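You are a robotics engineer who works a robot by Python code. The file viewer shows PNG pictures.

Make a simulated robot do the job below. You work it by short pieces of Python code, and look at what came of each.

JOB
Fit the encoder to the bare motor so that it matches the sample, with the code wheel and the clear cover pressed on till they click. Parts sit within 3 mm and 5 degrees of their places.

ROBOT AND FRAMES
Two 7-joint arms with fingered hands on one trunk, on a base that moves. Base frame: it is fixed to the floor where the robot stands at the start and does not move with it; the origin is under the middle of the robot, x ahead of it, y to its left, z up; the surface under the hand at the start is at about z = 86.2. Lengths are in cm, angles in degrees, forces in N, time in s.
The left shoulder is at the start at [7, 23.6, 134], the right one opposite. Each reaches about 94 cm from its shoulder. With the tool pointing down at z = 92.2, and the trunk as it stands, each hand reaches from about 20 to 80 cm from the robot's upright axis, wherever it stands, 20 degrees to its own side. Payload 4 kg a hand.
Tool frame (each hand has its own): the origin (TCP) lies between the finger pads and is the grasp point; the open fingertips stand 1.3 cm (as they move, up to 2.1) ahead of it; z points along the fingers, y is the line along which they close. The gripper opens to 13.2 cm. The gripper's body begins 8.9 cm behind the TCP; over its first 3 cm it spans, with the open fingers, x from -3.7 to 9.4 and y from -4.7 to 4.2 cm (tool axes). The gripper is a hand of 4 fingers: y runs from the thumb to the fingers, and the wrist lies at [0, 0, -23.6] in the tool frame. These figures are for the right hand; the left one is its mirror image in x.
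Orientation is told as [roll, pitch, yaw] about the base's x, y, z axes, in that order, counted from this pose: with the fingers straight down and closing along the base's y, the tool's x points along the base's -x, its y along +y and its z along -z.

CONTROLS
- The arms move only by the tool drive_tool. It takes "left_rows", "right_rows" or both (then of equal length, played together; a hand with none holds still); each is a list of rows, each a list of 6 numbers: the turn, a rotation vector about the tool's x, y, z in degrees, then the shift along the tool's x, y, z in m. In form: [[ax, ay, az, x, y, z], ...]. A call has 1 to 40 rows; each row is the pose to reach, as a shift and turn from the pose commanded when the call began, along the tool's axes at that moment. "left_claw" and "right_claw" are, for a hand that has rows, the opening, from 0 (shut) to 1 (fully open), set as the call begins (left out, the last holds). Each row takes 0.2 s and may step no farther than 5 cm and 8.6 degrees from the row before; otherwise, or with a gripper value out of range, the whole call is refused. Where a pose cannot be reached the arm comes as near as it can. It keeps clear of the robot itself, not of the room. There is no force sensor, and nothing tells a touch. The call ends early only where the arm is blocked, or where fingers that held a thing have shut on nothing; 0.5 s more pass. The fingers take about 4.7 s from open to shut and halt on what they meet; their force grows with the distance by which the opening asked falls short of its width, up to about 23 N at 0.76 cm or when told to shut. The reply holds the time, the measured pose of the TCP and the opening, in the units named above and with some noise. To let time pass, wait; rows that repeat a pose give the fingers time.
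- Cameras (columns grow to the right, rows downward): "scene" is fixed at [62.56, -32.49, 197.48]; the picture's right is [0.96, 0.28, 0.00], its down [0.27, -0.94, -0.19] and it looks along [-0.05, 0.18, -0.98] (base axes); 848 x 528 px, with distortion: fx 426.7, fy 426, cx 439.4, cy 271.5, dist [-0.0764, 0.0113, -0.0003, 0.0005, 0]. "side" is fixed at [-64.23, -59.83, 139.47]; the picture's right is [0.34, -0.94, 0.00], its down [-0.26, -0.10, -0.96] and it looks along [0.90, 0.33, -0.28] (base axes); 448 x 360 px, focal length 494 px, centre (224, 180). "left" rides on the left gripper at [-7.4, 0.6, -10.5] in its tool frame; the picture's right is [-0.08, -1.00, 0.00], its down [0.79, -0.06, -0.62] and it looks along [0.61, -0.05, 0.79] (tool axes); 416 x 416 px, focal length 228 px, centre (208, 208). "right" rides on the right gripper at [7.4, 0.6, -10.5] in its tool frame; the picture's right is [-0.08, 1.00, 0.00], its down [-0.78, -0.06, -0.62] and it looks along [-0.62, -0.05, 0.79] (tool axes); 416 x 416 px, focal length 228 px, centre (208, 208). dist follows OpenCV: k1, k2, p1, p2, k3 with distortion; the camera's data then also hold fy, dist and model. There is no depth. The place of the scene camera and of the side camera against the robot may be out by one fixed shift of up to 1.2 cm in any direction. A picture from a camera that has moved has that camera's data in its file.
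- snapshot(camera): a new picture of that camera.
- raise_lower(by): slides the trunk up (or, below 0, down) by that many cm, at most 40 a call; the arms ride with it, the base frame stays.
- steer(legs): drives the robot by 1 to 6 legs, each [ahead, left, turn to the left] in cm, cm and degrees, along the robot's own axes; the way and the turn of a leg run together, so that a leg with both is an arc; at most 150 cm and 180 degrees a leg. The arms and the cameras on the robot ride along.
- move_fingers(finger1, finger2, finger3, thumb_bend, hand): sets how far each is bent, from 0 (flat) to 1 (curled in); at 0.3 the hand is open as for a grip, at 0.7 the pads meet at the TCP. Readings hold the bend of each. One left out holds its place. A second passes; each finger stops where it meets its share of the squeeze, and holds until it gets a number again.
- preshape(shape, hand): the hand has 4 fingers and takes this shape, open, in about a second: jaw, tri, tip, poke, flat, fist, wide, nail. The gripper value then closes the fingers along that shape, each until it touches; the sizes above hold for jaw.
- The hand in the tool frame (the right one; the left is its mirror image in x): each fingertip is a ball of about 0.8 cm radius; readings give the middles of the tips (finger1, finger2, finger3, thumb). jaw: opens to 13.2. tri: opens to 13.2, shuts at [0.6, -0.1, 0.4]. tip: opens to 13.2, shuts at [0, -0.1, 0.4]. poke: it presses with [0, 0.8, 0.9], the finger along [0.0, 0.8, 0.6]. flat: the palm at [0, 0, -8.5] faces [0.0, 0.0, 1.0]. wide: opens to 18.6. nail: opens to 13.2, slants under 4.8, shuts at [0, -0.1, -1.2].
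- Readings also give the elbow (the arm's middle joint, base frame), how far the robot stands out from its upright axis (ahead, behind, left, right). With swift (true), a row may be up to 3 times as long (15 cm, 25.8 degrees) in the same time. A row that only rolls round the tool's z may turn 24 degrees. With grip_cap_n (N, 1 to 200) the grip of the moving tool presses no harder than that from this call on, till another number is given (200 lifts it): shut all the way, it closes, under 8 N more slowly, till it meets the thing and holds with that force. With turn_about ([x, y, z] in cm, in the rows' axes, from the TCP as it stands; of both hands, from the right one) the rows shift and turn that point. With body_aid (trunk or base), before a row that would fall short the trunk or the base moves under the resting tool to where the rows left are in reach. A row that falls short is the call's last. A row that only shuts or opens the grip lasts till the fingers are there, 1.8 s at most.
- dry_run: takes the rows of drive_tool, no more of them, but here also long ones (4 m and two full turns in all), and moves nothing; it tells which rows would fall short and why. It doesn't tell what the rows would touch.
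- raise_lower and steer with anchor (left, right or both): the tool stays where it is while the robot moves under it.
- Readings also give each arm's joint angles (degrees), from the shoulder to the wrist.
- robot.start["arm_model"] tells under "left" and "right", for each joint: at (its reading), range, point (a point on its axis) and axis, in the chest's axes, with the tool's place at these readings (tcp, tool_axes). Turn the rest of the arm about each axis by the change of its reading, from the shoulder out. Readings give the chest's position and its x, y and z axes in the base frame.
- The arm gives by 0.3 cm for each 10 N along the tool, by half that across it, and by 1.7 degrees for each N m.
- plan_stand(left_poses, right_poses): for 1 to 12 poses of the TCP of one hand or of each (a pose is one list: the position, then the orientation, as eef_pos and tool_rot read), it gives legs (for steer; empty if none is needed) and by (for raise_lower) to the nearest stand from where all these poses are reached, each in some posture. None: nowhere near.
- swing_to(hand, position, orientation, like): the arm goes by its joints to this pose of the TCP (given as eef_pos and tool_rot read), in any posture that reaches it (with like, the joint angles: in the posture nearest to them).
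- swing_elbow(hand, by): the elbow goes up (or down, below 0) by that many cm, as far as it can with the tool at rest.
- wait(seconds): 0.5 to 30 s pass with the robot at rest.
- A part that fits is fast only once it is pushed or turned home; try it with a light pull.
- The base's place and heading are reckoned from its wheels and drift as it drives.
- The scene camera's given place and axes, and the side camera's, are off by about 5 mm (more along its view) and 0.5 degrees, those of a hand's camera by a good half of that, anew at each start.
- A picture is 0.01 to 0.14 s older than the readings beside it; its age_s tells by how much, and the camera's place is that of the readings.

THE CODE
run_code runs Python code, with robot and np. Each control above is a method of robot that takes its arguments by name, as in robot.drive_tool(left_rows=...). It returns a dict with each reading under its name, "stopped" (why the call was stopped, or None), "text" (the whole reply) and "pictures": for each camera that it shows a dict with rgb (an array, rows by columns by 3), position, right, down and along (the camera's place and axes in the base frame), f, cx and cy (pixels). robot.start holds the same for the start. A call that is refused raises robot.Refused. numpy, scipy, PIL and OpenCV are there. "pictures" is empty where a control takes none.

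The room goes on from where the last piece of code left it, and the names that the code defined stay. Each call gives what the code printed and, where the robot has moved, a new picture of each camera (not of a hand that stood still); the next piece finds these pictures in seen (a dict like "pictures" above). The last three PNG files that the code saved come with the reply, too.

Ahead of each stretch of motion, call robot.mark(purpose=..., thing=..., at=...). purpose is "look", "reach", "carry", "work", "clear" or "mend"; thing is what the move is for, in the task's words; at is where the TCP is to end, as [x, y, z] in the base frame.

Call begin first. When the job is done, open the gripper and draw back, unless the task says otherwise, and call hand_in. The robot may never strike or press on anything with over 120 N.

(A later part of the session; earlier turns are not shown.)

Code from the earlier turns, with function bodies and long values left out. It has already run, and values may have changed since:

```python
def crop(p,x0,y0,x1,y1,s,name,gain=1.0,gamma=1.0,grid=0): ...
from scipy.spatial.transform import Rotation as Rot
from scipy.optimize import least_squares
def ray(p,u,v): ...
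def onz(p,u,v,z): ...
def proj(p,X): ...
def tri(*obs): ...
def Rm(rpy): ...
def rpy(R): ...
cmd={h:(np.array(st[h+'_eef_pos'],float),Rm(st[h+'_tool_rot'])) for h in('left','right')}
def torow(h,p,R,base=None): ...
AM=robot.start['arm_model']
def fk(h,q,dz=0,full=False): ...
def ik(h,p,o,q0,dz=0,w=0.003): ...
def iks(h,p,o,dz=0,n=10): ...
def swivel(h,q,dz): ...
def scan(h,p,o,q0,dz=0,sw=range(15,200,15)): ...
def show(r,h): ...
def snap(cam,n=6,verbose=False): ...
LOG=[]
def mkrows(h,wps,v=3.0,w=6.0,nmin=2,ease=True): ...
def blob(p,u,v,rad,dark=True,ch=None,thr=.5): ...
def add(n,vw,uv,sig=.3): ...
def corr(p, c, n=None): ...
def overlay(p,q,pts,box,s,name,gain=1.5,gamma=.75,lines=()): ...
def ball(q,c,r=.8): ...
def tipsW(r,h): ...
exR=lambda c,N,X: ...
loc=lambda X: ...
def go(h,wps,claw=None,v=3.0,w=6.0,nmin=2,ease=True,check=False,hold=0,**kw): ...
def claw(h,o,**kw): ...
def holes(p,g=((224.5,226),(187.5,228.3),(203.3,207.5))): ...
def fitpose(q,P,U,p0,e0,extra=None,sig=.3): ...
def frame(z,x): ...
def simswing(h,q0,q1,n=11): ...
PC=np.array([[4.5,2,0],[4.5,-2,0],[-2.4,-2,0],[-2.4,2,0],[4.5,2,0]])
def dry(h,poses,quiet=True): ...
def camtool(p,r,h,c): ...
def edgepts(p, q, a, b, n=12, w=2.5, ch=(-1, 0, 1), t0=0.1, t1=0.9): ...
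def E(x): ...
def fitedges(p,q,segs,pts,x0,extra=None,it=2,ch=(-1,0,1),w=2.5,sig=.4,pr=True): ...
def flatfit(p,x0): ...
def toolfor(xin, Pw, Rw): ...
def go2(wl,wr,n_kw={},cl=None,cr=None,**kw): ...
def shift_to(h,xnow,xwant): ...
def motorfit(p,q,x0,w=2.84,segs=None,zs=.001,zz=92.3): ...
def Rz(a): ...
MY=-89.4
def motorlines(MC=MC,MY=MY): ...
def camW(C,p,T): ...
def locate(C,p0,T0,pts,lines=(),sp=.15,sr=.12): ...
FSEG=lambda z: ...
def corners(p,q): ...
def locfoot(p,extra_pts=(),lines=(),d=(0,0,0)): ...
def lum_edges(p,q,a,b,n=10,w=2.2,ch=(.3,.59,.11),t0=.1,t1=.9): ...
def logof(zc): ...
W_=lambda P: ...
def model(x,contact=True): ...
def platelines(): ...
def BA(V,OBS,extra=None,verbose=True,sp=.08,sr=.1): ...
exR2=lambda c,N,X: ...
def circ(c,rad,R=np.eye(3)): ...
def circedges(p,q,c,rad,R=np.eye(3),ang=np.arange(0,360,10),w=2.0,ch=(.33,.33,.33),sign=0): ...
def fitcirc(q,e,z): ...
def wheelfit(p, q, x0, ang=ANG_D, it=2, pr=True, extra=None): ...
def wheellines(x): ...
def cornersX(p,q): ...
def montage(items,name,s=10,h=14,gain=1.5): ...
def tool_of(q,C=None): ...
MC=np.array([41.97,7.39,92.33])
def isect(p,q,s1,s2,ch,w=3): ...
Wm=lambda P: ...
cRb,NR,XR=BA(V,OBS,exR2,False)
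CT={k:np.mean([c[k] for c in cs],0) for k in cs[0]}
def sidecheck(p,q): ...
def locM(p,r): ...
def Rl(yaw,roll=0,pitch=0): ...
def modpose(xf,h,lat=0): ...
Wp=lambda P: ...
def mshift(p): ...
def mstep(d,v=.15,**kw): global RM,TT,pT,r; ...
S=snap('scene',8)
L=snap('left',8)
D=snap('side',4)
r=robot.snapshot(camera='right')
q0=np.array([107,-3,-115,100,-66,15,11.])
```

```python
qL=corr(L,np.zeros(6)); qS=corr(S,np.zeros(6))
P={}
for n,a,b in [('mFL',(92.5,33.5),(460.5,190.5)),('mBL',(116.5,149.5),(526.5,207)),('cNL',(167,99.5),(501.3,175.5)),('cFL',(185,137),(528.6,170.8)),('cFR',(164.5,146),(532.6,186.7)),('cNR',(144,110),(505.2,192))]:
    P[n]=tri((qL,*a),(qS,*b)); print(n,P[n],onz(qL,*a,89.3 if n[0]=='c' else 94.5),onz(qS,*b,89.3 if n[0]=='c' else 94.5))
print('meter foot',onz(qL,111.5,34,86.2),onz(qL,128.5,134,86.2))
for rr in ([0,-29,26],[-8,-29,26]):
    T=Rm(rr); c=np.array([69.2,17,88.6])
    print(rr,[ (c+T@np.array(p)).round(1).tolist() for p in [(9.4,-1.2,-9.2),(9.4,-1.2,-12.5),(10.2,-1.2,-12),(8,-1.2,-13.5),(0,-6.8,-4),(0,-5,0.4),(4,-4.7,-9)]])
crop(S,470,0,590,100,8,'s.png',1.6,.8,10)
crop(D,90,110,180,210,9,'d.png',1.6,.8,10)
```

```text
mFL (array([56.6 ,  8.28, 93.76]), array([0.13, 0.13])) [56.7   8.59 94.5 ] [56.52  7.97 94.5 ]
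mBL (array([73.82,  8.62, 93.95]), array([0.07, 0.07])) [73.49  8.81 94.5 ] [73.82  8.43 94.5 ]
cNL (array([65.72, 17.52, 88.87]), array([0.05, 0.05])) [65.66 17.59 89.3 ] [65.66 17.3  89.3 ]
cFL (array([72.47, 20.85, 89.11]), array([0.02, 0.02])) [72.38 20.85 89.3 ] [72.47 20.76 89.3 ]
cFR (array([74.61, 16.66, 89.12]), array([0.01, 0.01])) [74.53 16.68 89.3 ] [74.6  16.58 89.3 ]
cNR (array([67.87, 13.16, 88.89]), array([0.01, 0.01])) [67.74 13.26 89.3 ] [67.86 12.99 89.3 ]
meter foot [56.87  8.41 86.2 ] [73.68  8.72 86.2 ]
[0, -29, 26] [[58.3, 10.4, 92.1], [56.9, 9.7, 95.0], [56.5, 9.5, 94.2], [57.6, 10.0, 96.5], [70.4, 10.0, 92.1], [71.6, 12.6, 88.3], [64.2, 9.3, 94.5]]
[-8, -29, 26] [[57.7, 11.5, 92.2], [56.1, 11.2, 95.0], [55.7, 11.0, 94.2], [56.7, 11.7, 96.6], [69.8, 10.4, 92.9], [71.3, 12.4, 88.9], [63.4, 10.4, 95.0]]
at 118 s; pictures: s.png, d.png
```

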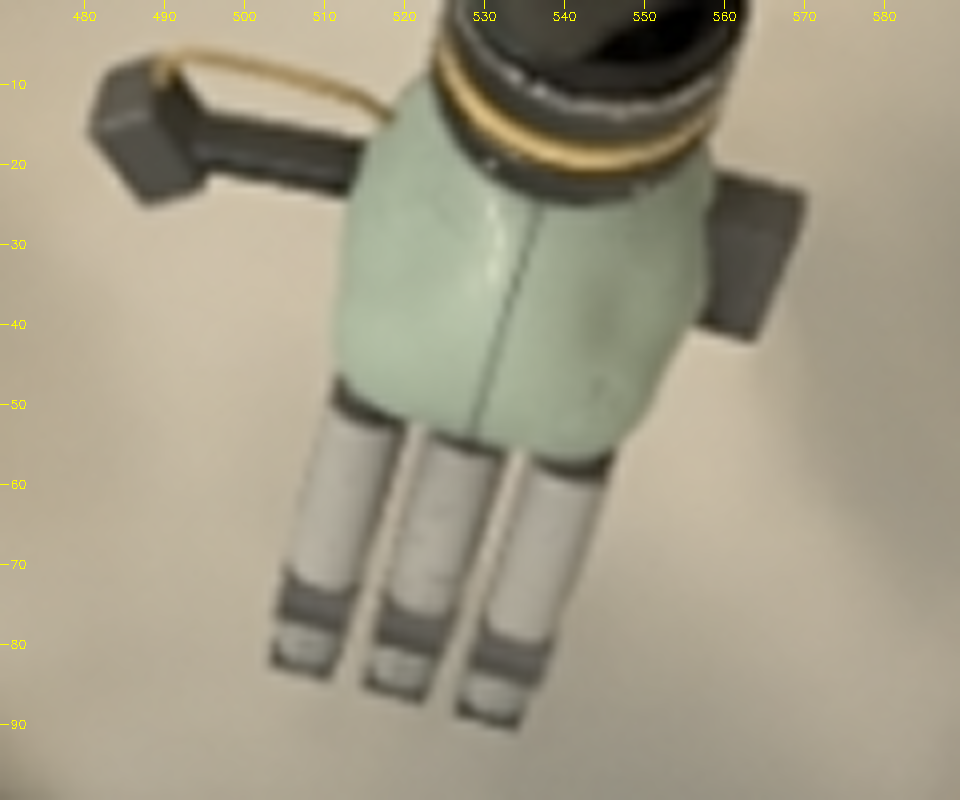

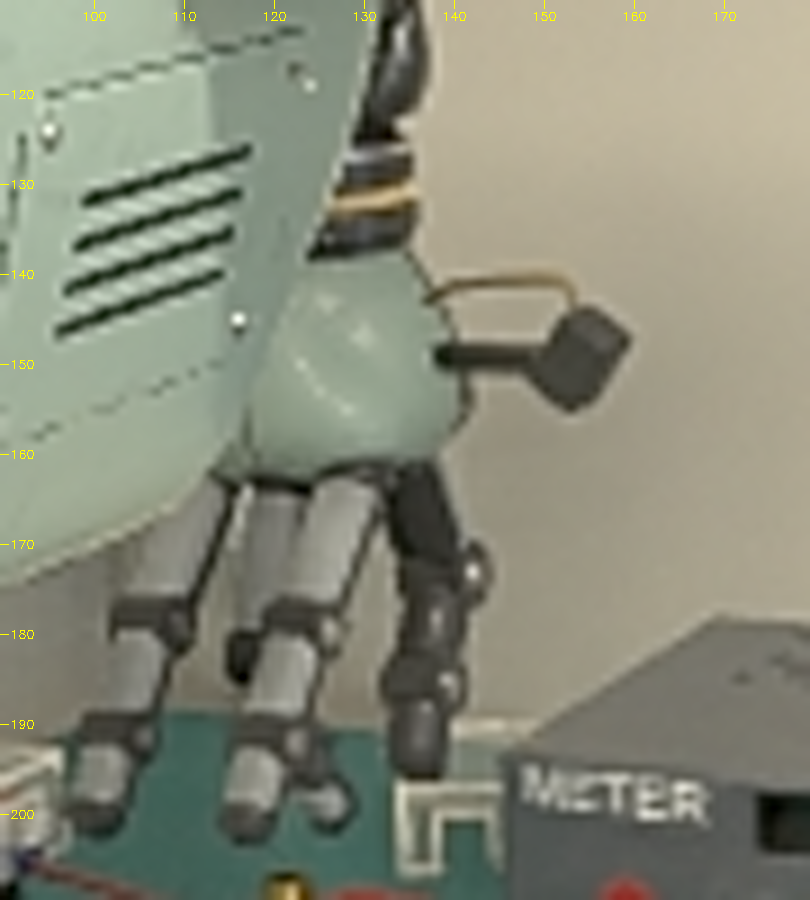

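```python
for lean in (30,32):
    dry('right',[((45,6.5,102),(1,0,82)),((58,14,101.5),(0,-lean*.6,45)),((69.5,17,95),(0,-lean,26)),((70.2,17.1,88.4),(0,-lean,26))])
robot.mark(purpose='reach',thing='clear cover',at=[69.9,17,88.6])
r=go('right',[((45,6.5,102),(1,0,82)),((58,14,101.5),(0,-19,45)),((67,16.8,98.5),(0,-30,28)),((69.5,17,95),(0,-32,26))],claw=6.4,check=True)
if r:
    R50=snap('right',8); r50=r; S50=snap('scene',6)
    crop(R50,0,0,416,416,2,'r.png',1.4,.8,20)
```

```text
right [70.2 17.1 88.4] every row is in reach
right [70.2 17.1 88.4] every row is in reach
cmd [69.5 17.  95. ] [ -0. -32.  26.] 16 rows
t 122.1 stopped None | [69.89, 17.2, 94.94] [-0.1, -32.0, 26.1] open 6.29 
 q [87.2, -13.5, -114.7, 50.0, -45.2, -8.5, 41.1] tips [[2.3, 10.14, -1.19], [0.02, 4.06, 0.61], [-2.37, 10.11, -1.18], [-0.02, -3.99, 0.44]] chest [0.6, 0.11, 133.98]
{"right joints allow a turn about the tool's z of": [230.0, -240.0]}
at 122 s; pictures: scene, right, side, r.png
```

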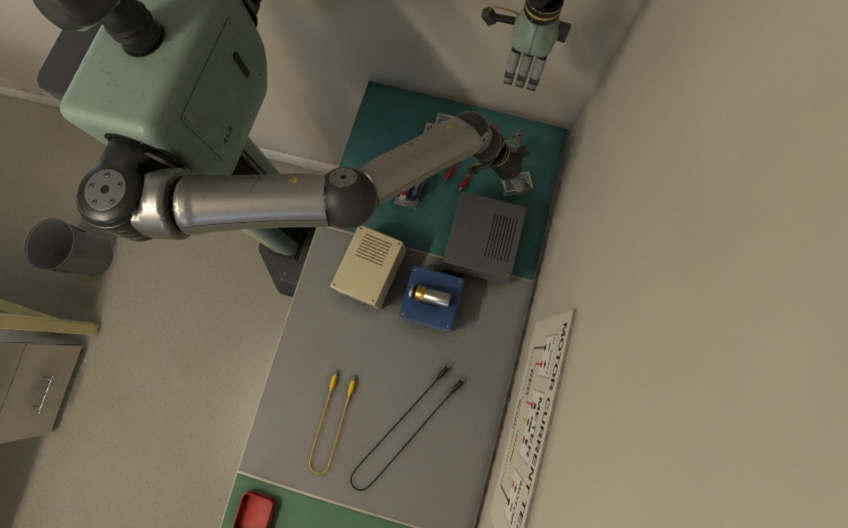

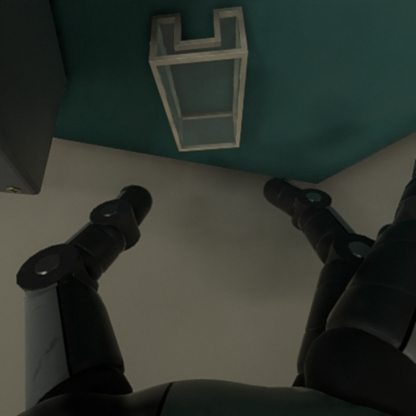

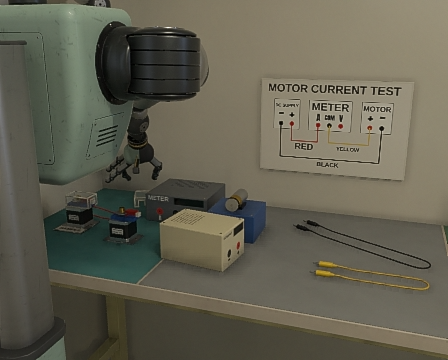

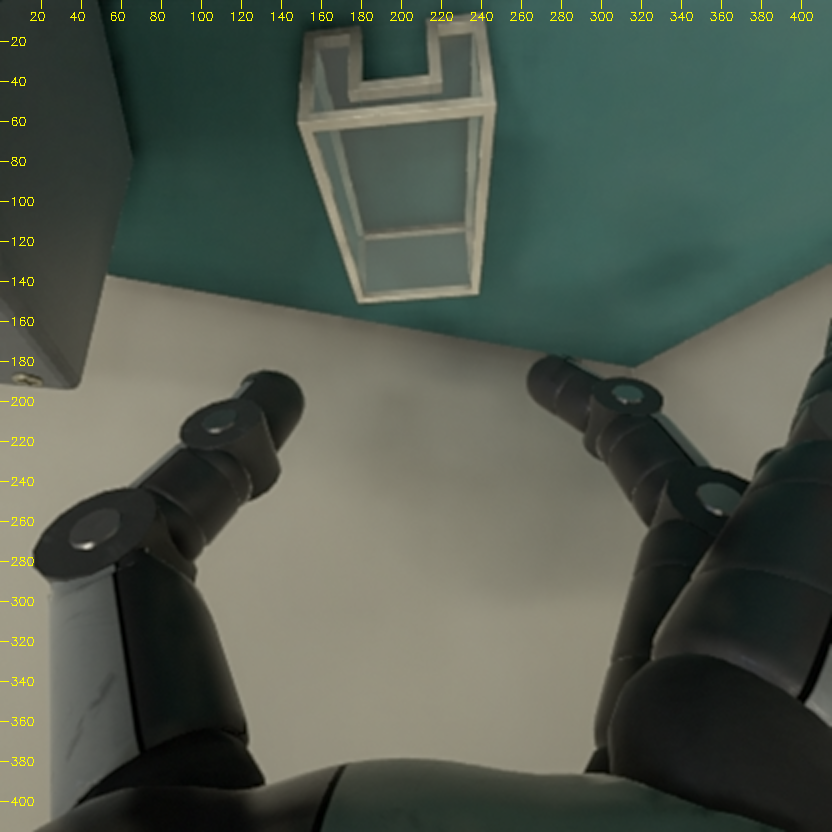

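```python
crop(R50,140,0,255,75,9,'a.png',1.8,.9,10)
crop(R50,160,95,255,160,10,'b.png',1.8,.9,10)
print(XR, MC, PC)
```

```text
{'fA': array([45.16,  2.97, 86.69]), 'fB': array([38.83,  2.89, 86.69]), 'hA': array([ 67.78, -26.75,  86.98]), 'hB': array([ 67.57, -24.36,  86.98]), 'hC': array([ 69.29, -25.42,  86.98]), 'm1': array([57.37, -9.67, 94.61]), 'p1': array([ 43.25, -24.5 ,  95.41]), 'pA': array([43.14,  9.01, 93.13]), 'pB': array([40.74,  8.97, 93.13]), 's1': array([ 50.84, -25.43,  93.8 ]), 's2': array([ 50.67, -14.18,  93.8 ]), 's3': array([ 62.07, -25.23,  93.81]), 's4': array([ 61.9 , -13.96,  93.8 ]), 'sh': array([41.96,  7.42, 94.75]), 'shub': array([46.91, 24.9 , 94.59]), 'sock': array([55.97,  3.7 , 89.73]), 'w': array([ 57.17, -34.43,  87.79]), 'y1': array([ 42.97, -43.01,  86.84]), 'y2': array([ 38.13, -43.14,  86.79]), 'shub2': array([46.8 , 24.61, 94.91])} [41.97  7.39 92.33] [[ 4.5  2.   0. ]
 [ 4.5 -2.   0. ]
 [-2.4 -2.   0. ]
 [-2.4  2.   0. ]
 [ 4.5  2.   0. ]]
at 122 s; pictures: a.png, b.png
```

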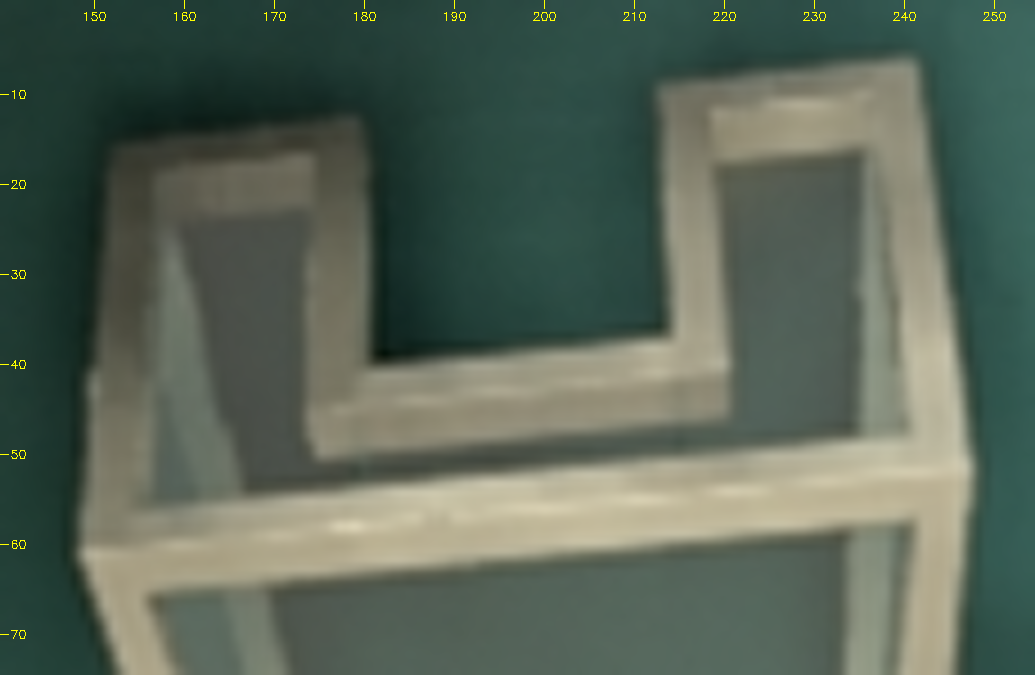

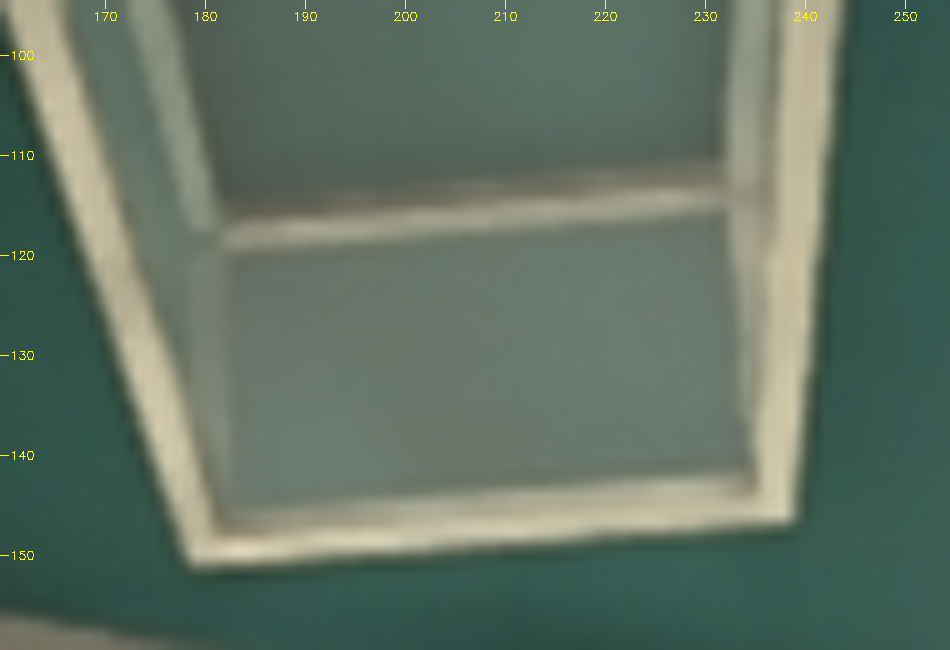

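```python
def cw(r): return camW(CT,np.array(r['right_eef_pos']),Rm(r['right_tool_rot']))
q50=cw(r50)
def cov(d):
    L_,W_,H_=d[:3]; a,b=L_/2,W_/2
    return dict(nbl=[a,b,0],nbr=[a,-b,0],ntl=[a,b,H_],ntr=[a,-b,H_],ftl=[-a,b,H_],ftr=[-a,-b,H_],fbl=[-a,b,0],fbr=[-a,-b,0])
def covlines(x,d):
    c={k:E(x)@v+x[:3] for k,v in cov(d).items()}
    return [[c[k] for k in s] for s in (['nbl','nbr','fbr','fbl','nbl'],['ntl','ntr','ftr','ftl','ntl'],['nbl','ntl'],['nbr','ntr'],['fbl','ftl'],['fbr','ftr'])]
U=dict(nbl=(151.8,15.5),nbr=(241.5,5.8),ntl=(148,60.5),ntr=(247.7,51.3),ftl=(178.3,151.7),ftr=(239,146.8))
def f(z):
    x=np.array([z[0],z[1],86.2,0,0,z[2]]); c=cov(z[3:])
    return np.concatenate([proj(q50,E(x)@c[k]+x[:3])[0]-U[k] for k in U])
s=least_squares(f,[70,17,206,7.4,4.6,3]); print(s.x,s.fun)
xc=np.array([s.x[0],s.x[1],86.2,0,0,s.x[2]]); DC=s.x[3:]
print('meter back-left foot',onz(q50,66,79,86.2),'top',onz(q50,39,193,94.6))
overlay(R50,q50,[],(130,0,270,160),6,'a.png',lines=covlines(xc,DC))
# thumb knuckle extent in tool frame
for u in [(16,277),(25,300),(90,215)]:
    d=CT['along']+CT['right']*(u[0]-CT['cx'])/228+CT['down']*(u[1]-CT['cy'])/228; t=(1.0-CT['position'][0])/d[0]; print(CT['position']+t*d)
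```

```text
[ 69.33  17.06 206.36   7.43   4.62   3.24] [-0.43 -0.02  0.03 -0.02  0.23  0.28  0.2  -0.16  0.27 -0.28 -0.41  0.15]
meter back-left foot [72.73  8.75 86.2 ] top [72.11  8.9  94.6 ]
[ 1.   -6.78 -5.25]
[ 1.   -5.83 -6.18]
[ 1.   -5.43 -1.9 ]
at 122 s; pictures: a.png
```

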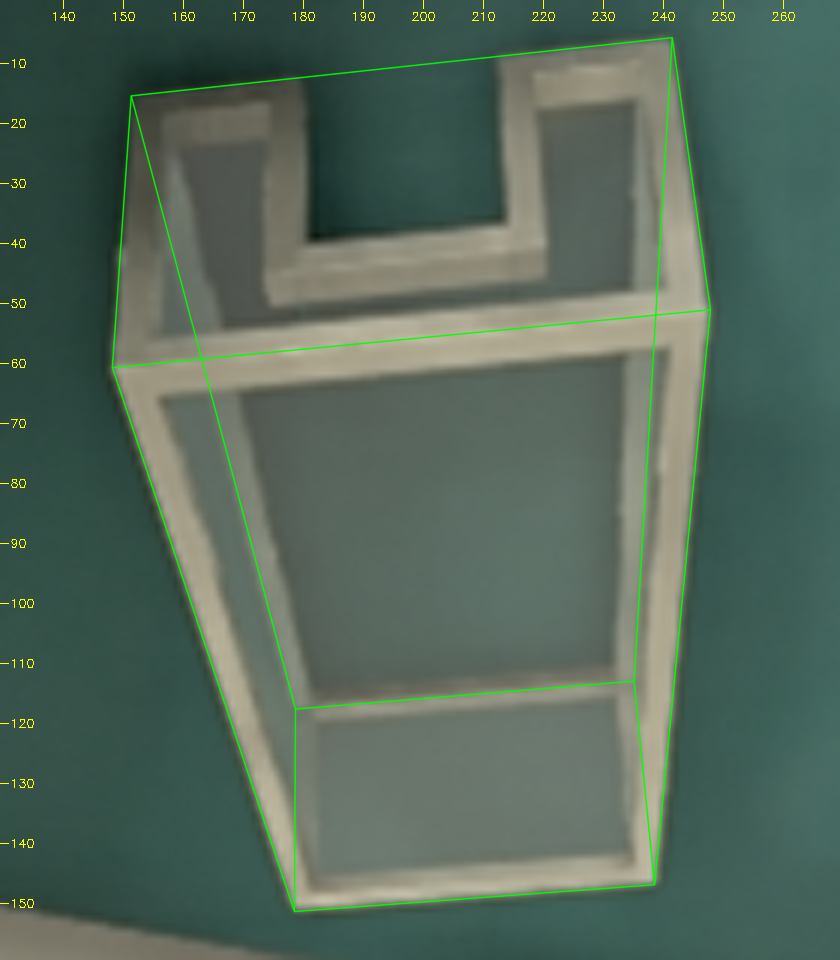

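```python
u=Rz(26.36)@[1,0,0]; v=Rz(26.36)@[0,1,0]
tgt=np.array([69.33,17.06,88.6])+0.24*u+0.1*v-np.array([.33,.13,-.08])
r=go('right',[(tgt+[0,0.15,3],(0,-30,26.3)),(tgt,(0,-29,26.3))],claw=5.9,v=1.5,check=True)
if r:
    R51=snap('right',8); r51=r
    overlay(R51,cw(r51),[],(0,60,416,360),2.5,'r.png',lines=covlines(xc,DC))
```

```text
cmd [69.17 17.13 88.68] [ -0.  -29.   26.3] 7 rows
t 124.3 stopped None | [69.33, 17.21, 88.67] [0.0, -29.4, 26.2] open 5.86 
 q [79.3, -18.7, -117.8, 37.0, -42.7, -5.0, 36.2] tips [[2.29, 10.11, -1.08], [-0.03, 3.67, 0.41], [-2.3, 10.18, -1.04], [0.05, -3.84, 0.35]] chest [0.59, 0.13, 133.98]
{"right joints allow a turn about the tool's z of": [220.0, -230.0]}
at 124 s; pictures: scene, right, side, r.png
```

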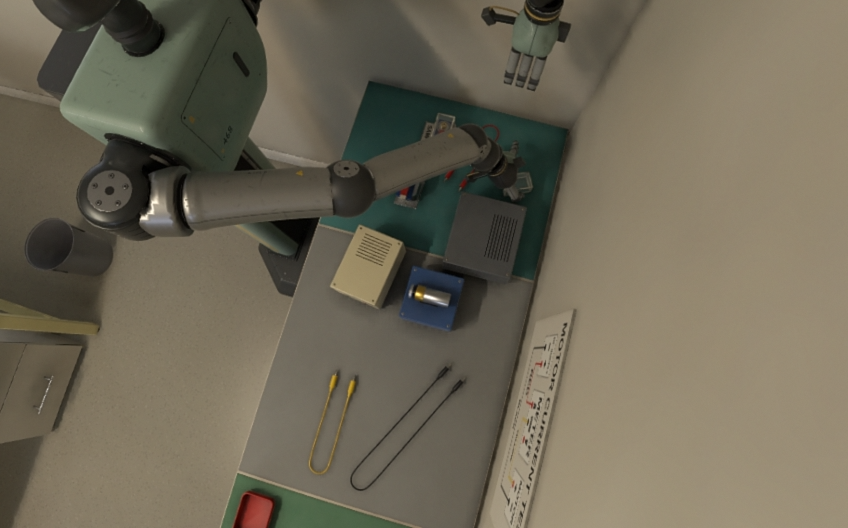

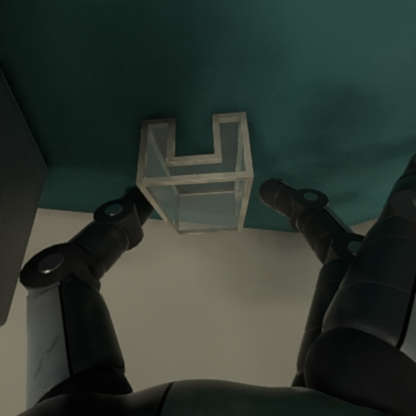

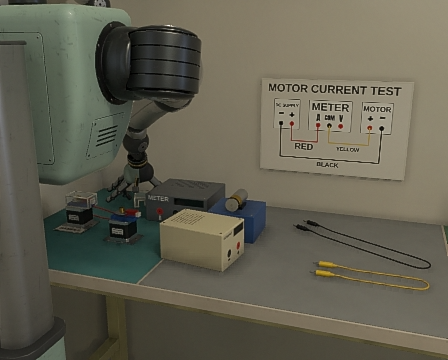

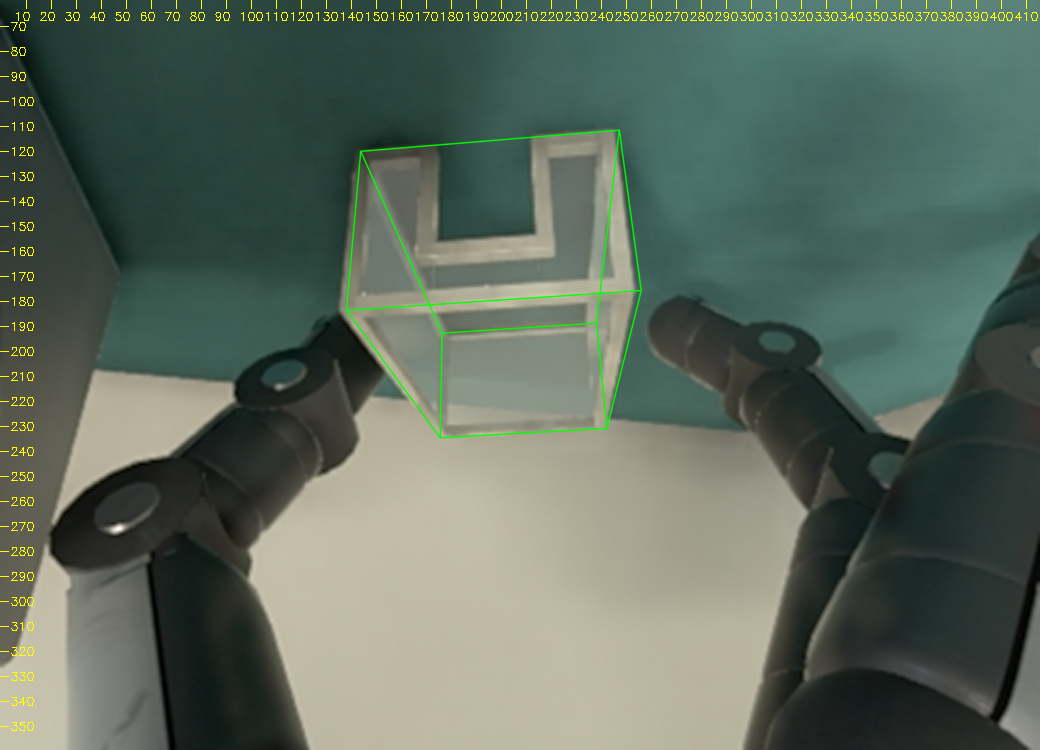

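```python
r=claw('right',3.0,grip_cap_n=10)
R52=snap('right',6); r52=r
if 4.1<r['right_opening']<4.8:
    robot.mark(purpose='carry',thing='clear cover',at=[42,6.6,94.8])
    r=go('right',[(cmd['right'][0]+[-.1,.1,2.0],(0,-29,26.3))],v=.9)
    R53=snap('right',10); r53=r
    crop(R53,100,90,300,250,5,'b.png',1.8,.9,10)
crop(R52,100,90,300,250,5,'a.png',1.8,.9,10)
```

```text
t 125.6 stopped None | [69.32, 17.21, 88.64] [0.0, -29.4, 26.2] open 4.09 
 q [79.2, -18.7, -117.8, 37.0, -42.7, -5.0, 36.2] tips [[2.3, 9.06, -0.34], [-0.09, 2.73, 0.51], [-2.36, 9.15, -0.32], [0.0, -3.04, 0.29]] chest [0.59, 0.13, 133.98]
{"right joints allow a turn about the tool's z of": [220.0, -230.0]}
at 126 s; pictures: scene, right, side, a.png
```

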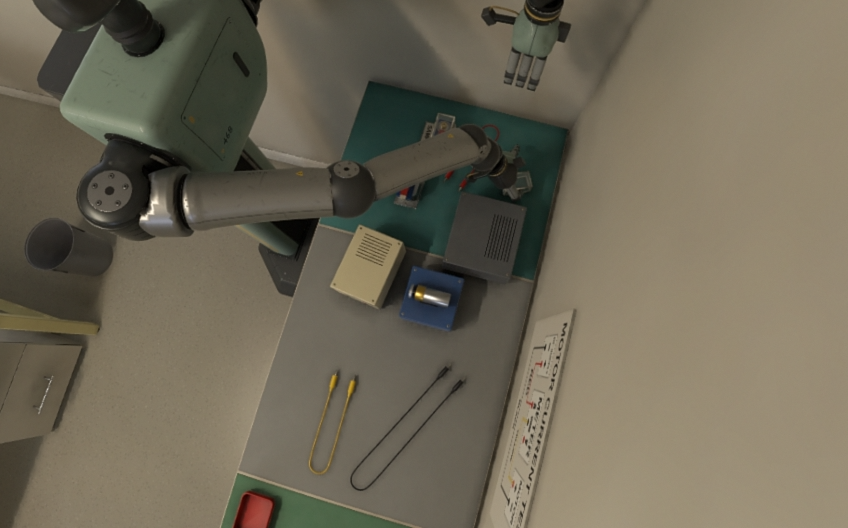

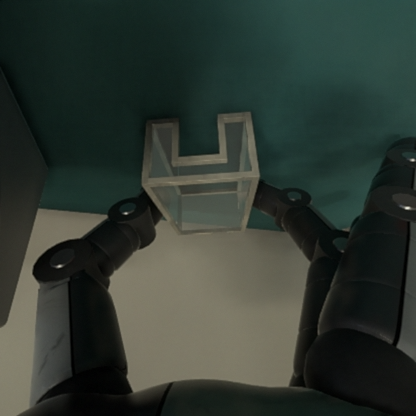

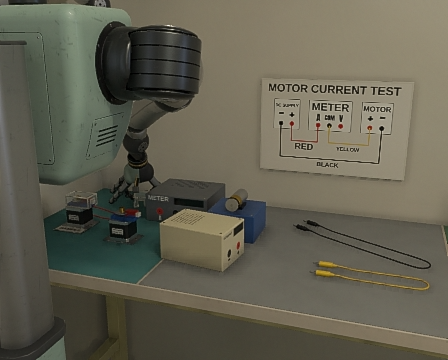

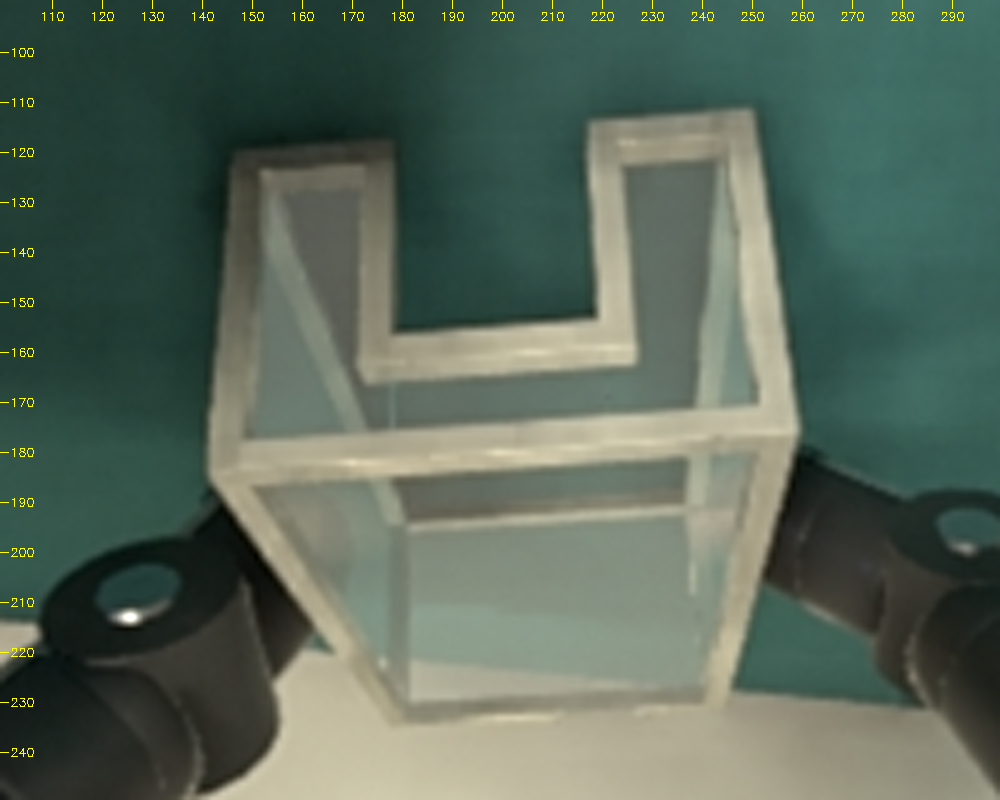

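```python
robot.mark(purpose='carry',thing='clear cover',at=[42,6.6,94.8])
r=go('right',[(cmd['right'][0]+[-.1,.1,2.0],(0,-29,26.3))],v=.9)
R53=snap('right',10); r53=r
crop(R53,125,100,275,245,7,'b.png',1.8,.9,10)
crop(R51,125,100,275,245,7,'a.png',1.8,.9,10)
```

```text
cmd [69.07 17.23 90.68] [ -0.  -29.   26.3] 5 rows
t 127.0 stopped None | [69.31, 17.18, 90.76] [-0.1, -28.8, 26.2] open 4.08 
 q [81.9, -17.4, -115.9, 40.2, -45.2, -5.2, 37.1] tips [[2.31, 8.89, -0.11], [-0.09, 2.73, 0.51], [-2.33, 7.8, 0.56], [0.0, -3.04, 0.29]] chest [0.6, 0.14, 133.98]
{"right joints allow a turn about the tool's z of": [220.0, -80.0]}
at 127 s; pictures: scene, right, side, b.png, a.png
```

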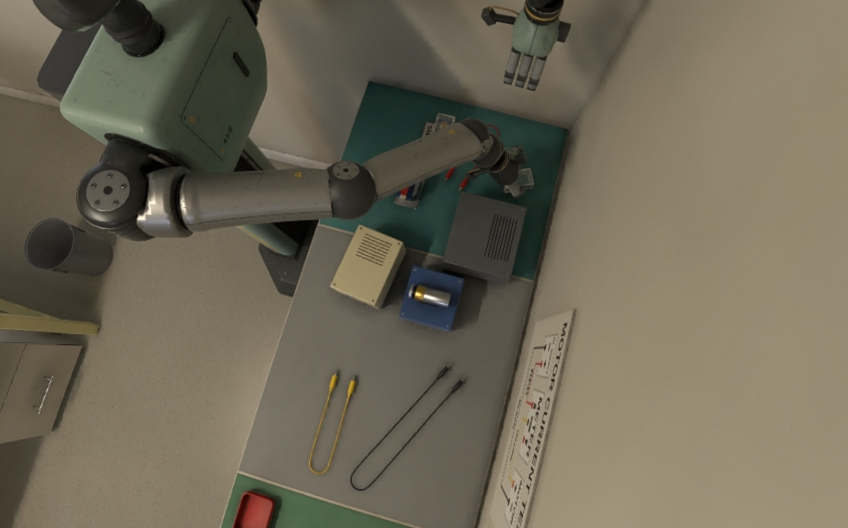

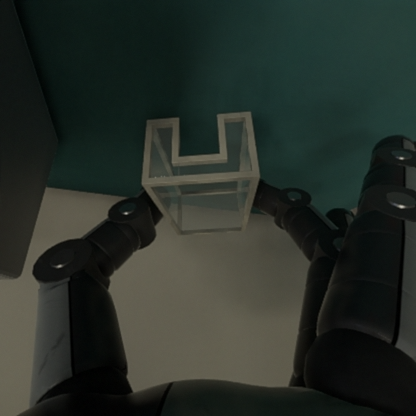

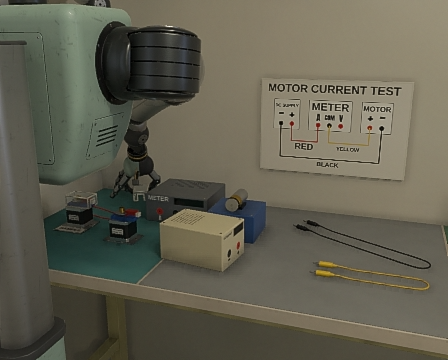

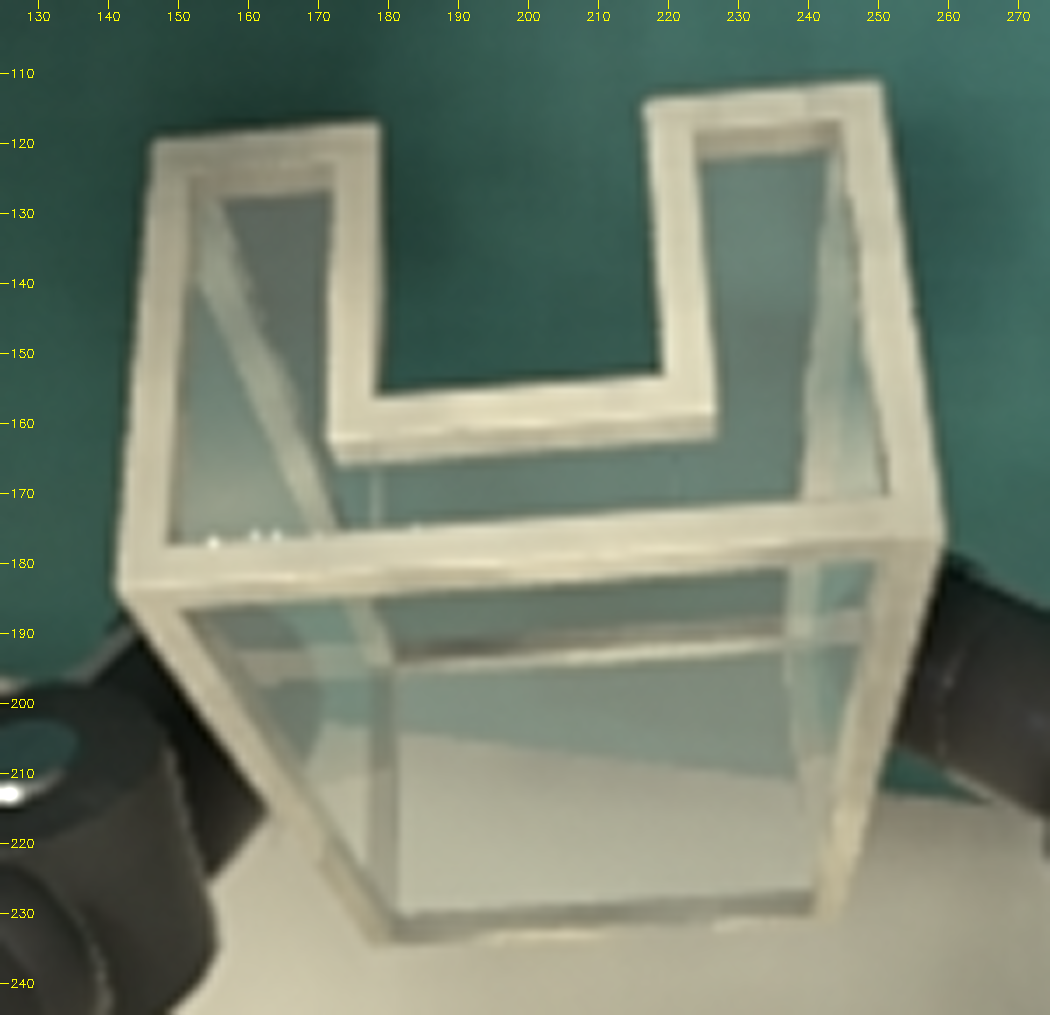

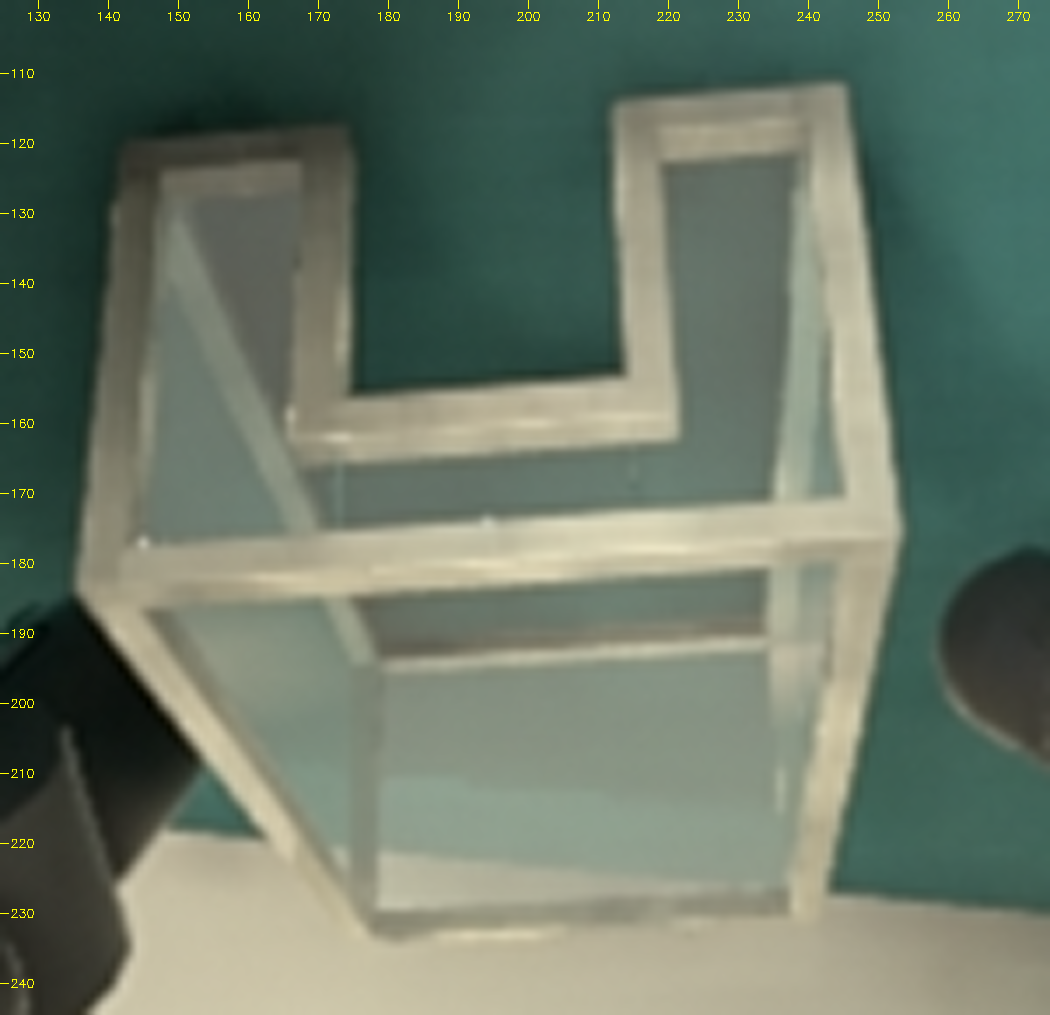

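```python
for h,e,rr in LOG[-26:]:
    print(h,rr['time_s'],rr['right_shape'],rr['right_opening'],rr['right_bend'])
print(r52['right_bend'],r53['text'][:600])
U50=U
U51=dict(nbl=(141.6,119.8),nbr=(245.6,111.3),ntl=(135.3,183.8),ntr=(253.6,176),ftl=(177,234.3),ftr=(241.7,230.8))
U53=dict(nbl=(146.2,119.3),nbr=(250.5,110.8),ntl=(140.8,183.7),ntr=(259.6,176.2),ftl=(177,234.3),ftr=(243.8,230.8))
def camn(r,n): return camW(CT,np.array(r['right_eef_pos'])+n[:3],Rot.from_rotvec(np.radians(n[3:])).as_matrix()@Rm(r['right_tool_rot']))
def f(z):
    x=np.array([z[0],z[1],86.2,0,0,z[2]]); c=cov(z[3:6]); o=[]
    for rr,UU,n in((r50,U50,z[6:12]),(r51,U51,z[12:18])):
        q=camn(rr,n); o+=[(proj(q,E(x)@c[k]+x[:3])[0]-UU[k])/.35 for k in UU]+[n/np.array([.1]*3+[.15]*3)]
    return np.concatenate(o)
s=least_squares(f,np.r_[70,17,206,7.4,4.6,3,np.zeros(12)]); print(s.x,np.sqrt(np.diag(np.linalg.inv(s.jac.T@s.jac)))[:6],s.cost)
```

```text
right 76.4 tip 2.66 [0.07, 0.61, 0.01, 0.62]
right 77.6 tip 1.96 [0.01, 0.64, 0.02, 0.64]
right 80.1 tip 0.98 [0.27, 0.67, 0.17, 0.67]
right 87.8 tip 0.98 [0.27, 0.67, 0.17, 0.67]
right 89.4 tip 0.98 [0.27, 0.67, 0.17, 0.67]
right 90.6 tip 0.98 [0.27, 0.67, 0.17, 0.67]
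right 91.3 tip 0.98 [0.27, 0.67, 0.17, 0.67]
right 92.5 tip 0.98 [0.27, 0.67, 0.17, 0.67]
right 93.6 tip 0.99 [0.27, 0.67, 0.17, 0.67]
right 94.6 tip 1.1 [0.26, 0.67, 0.26, 0.67]
right 96.4 tip 0.92 [0.12, 0.67, 0.13, 0.68]
right 98.1 tip 3.32 [0.02, 0.6, 0.01, 0.6]
right 101.5 tip 3.32 [0.02, 0.6, 0.01, 0.6]
right 103.2 tip 2.63 [0.01, 0.62, 0.01, 0.62]
right 105.9 tip 1.15 [0.26, 0.68, 0.26, 0.65]
right 110.9 tip 1.15 [0.26, 0.68, 0.26, 0.65]
right 112.2 tip 1.15 [0.26, 0.68, 0.26, 0.65]
right 112.8 tip 1.15 [0.26, 0.68, 0.26, 0.65]
right 114.1 tip 1.18 [0.26, 0.68, 0.26, 0.65]
right 115.1 tip 1.18 [0.26, 0.68, 0.26, 0.65]
right 115.5 tip 1.18 [0.26, 0.68, 0.26, 0.65]
right 116.8 tip 3.32 [0.1, 0.6, 0.1, 0.59]
right 118.4 tip 3.19 [0.02, 0.6, 0.02, 0.6]
right 122.1 tip 6.29 [0.02, 0.51, 0.02, 0.51]
right 124.3 tip 5.86 [0.01, 0.52, 0.02, 0.52]
right 127.0 tip 4.08 [0.15, 0.58, 0.26, 0.57]
[0.13, 0.58, 0.13, 0.57] time_s: 127.0
left_eef_pos: [62.88, 24.78, 123.18]
left_tool_rot: [0.0, -0.2, 179.2]
left_opening: 2.97
left_shape: jaw
left_bend: [0.61, 0.61, 0.61, 0.61]
left_fingertips: [[-2.3, 2.23, 0.51], [-0.03, 2.33, 0.57], [2.24, 2.3, 0.51], [0.02, -2.61, 0.43]]
left_joint angles: [135.1, -15.7, 142.1, 74.4, 67.4, 50.8, 130.6]
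left_elbow: [32.63, 15.87, 156.34]
right_eef_pos: [69.31, 17.18, 90.76]
right_tool_rot: [-0.1, -28.8, 26.2]
right_opening: 4.08
right_shape: tip
right_bend: [0.15, 0.58, 0.26, 0.57]
right_fingertips: [[2.31, 8.89, -0.11], [-0.09, 2.73, 0.51], [-2.33, 7.8, 0.56], [0.0, -3.04, 0.2
[ 69.35  17.04 206.77   7.48   4.61   3.23  -0.01  -0.03   0.01  -0.11  -0.07   0.21   0.01   0.03  -0.01  -0.08  -0.21  -0.21] [0.1  0.08 0.14 0.06 0.03 0.03] 19.544571188063262
at 127 s; pictures: none, as the robot has not moved
```

```python
DC=s.x[3:6].copy(); c=cov(DC)
Rin=Rm([0,-29,26.3]).T@Rz(206.3)
xin=fitpose(CT,[c[k] for k in U53],[U53[k] for k in U53],[1,0,2],Rot.from_matrix(Rin).as_euler('xyz',degrees=True))
T=Rm(r53['right_tool_rot']); print('cover world',Rot.from_matrix(T@E(xin)).as_euler('xyz',degrees=True), np.array(r53['right_eef_pos'])+T@xin[:3])
CB=Wp([[1.0,0.03,-0.8]])[0]; print(CB)
pT,TT=toolfor(xin,CB,Rz(MY)); print(pT,rpy(TT))
off=np.array([.24,0,-.08])
p0=cmd['right'][0]
wps=[(p0+[-.5,.6,4],(0,-29,26.3)),((65,17,99),(0,-29,30)),((52,11,101),(0,-29,62)),(pT-off+[1.0,.3,5.4],Rz(-3)@TT),(pT-off+[0,0,3.6],TT)]
r=go('right',wps,v=2.6,w=5,check=True)
if r:
    R54=snap('right',10); r54=r; S54=snap('scene',6); D54=snap('side',6)
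    crop(R54,0,0,416,300,2.5,'r.png',1.6,.8,20)
```

```text
pose [  1.31  -0.01   2.07 179.93  29.82   0.03] +- [0.01 0.01 0.02 0.2  0.13 0.15] rms px 0.1
cover world [  -0.     -1.02 -153.88] [69.18 17.1  88.32]
[42.04  6.4  92.32]
[42.03  6.51 94.76] [ -0.11 -29.82  90.68]
cmd [41.79  6.51 98.44] [ -0.11 -29.82  90.68] 19 rows
t 131.8 stopped None | [42.13, 6.66, 98.36] [-0.1, -29.8, 90.4] open 4.08 
 q [96.5, 23.9, -114.0, 116.2, -38.3, -3.6, -2.1] tips [[2.31, 8.89, -0.11], [-0.09, 2.73, 0.51], [-2.33, 7.8, 0.56], [0.0, -3.04, 0.29]] chest [0.47, -0.09, 133.97]
{"right joints allow a turn about the tool's z of": [180.0, -180.0]}
at 132 s; pictures: scene, right, side, r.png
```

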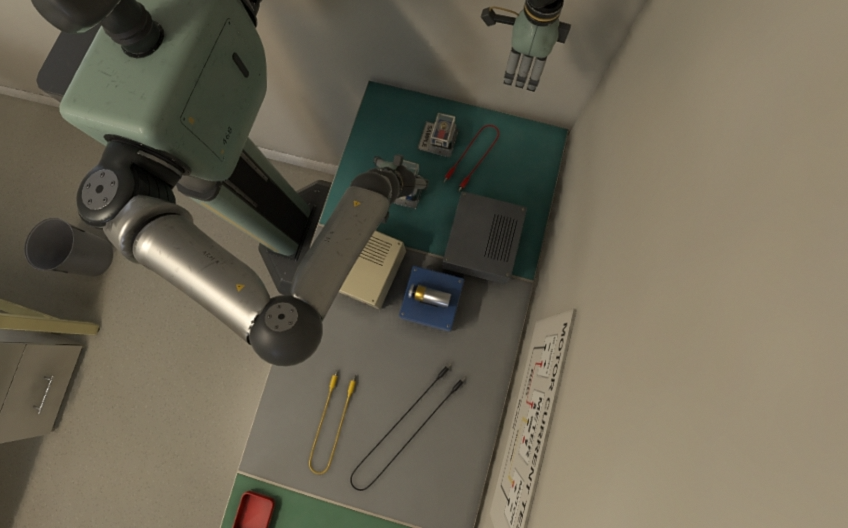

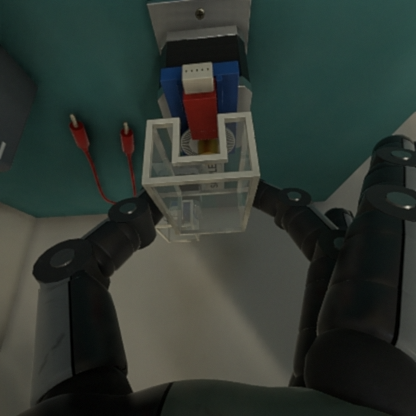

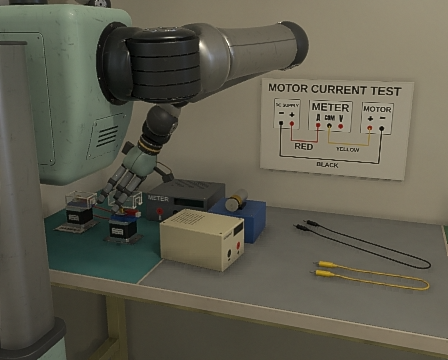

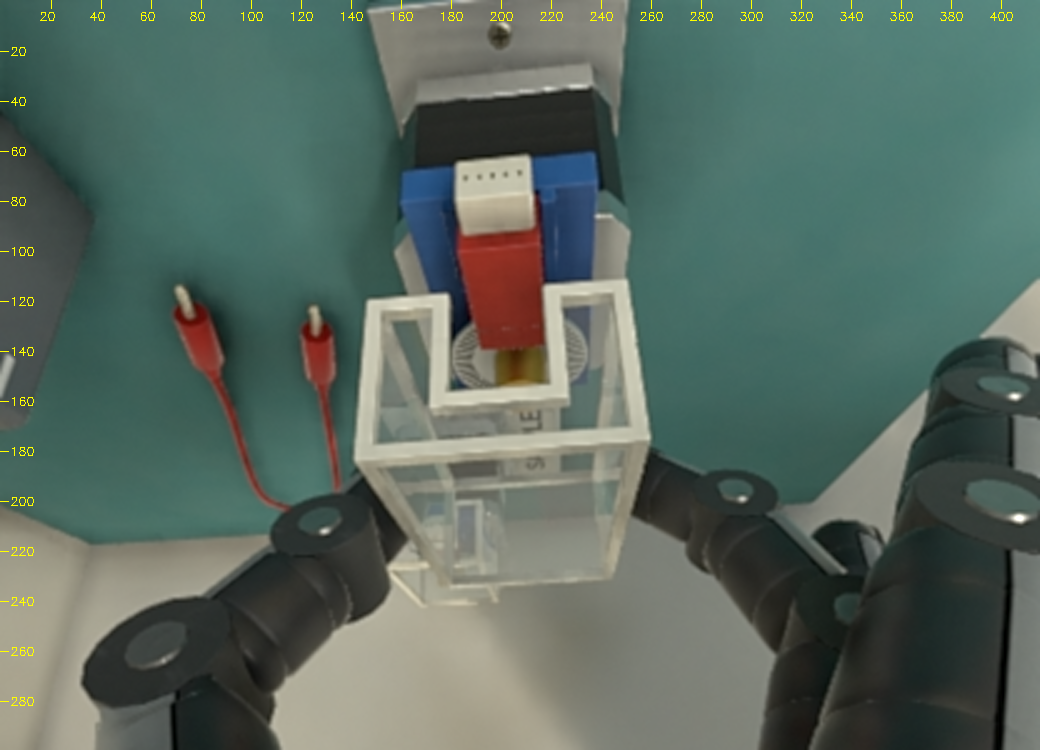

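```python
q54=cw(r54)
def platelines(x1=4.36,w=2.0,y0=.03):
    return [Wp([[x1,y0+w,0],[x1,y0-w,0],[-2.4,y0-w,0],[-2.4,y0+w,0],[x1,y0+w,0],[x1,y0+w,-.8],[x1,y0-w,-.8],[x1,y0-w,0]])]
overlay(R54,q54,[XR['fA'],XR['fB'],XR['sock'],XR['shub2']],(140,0,265,135),8,'a.png',lines=platelines()+motorlines()[:1])
crop(R54,140,0,265,135,8,'b.png',1.7,.85,10)
overlay(R54,CT,[],(125,100,275,245),7,'c.png',lines=covlines(xin,DC))
```

```text
at 132 s; pictures: a.png, b.png, c.png
```

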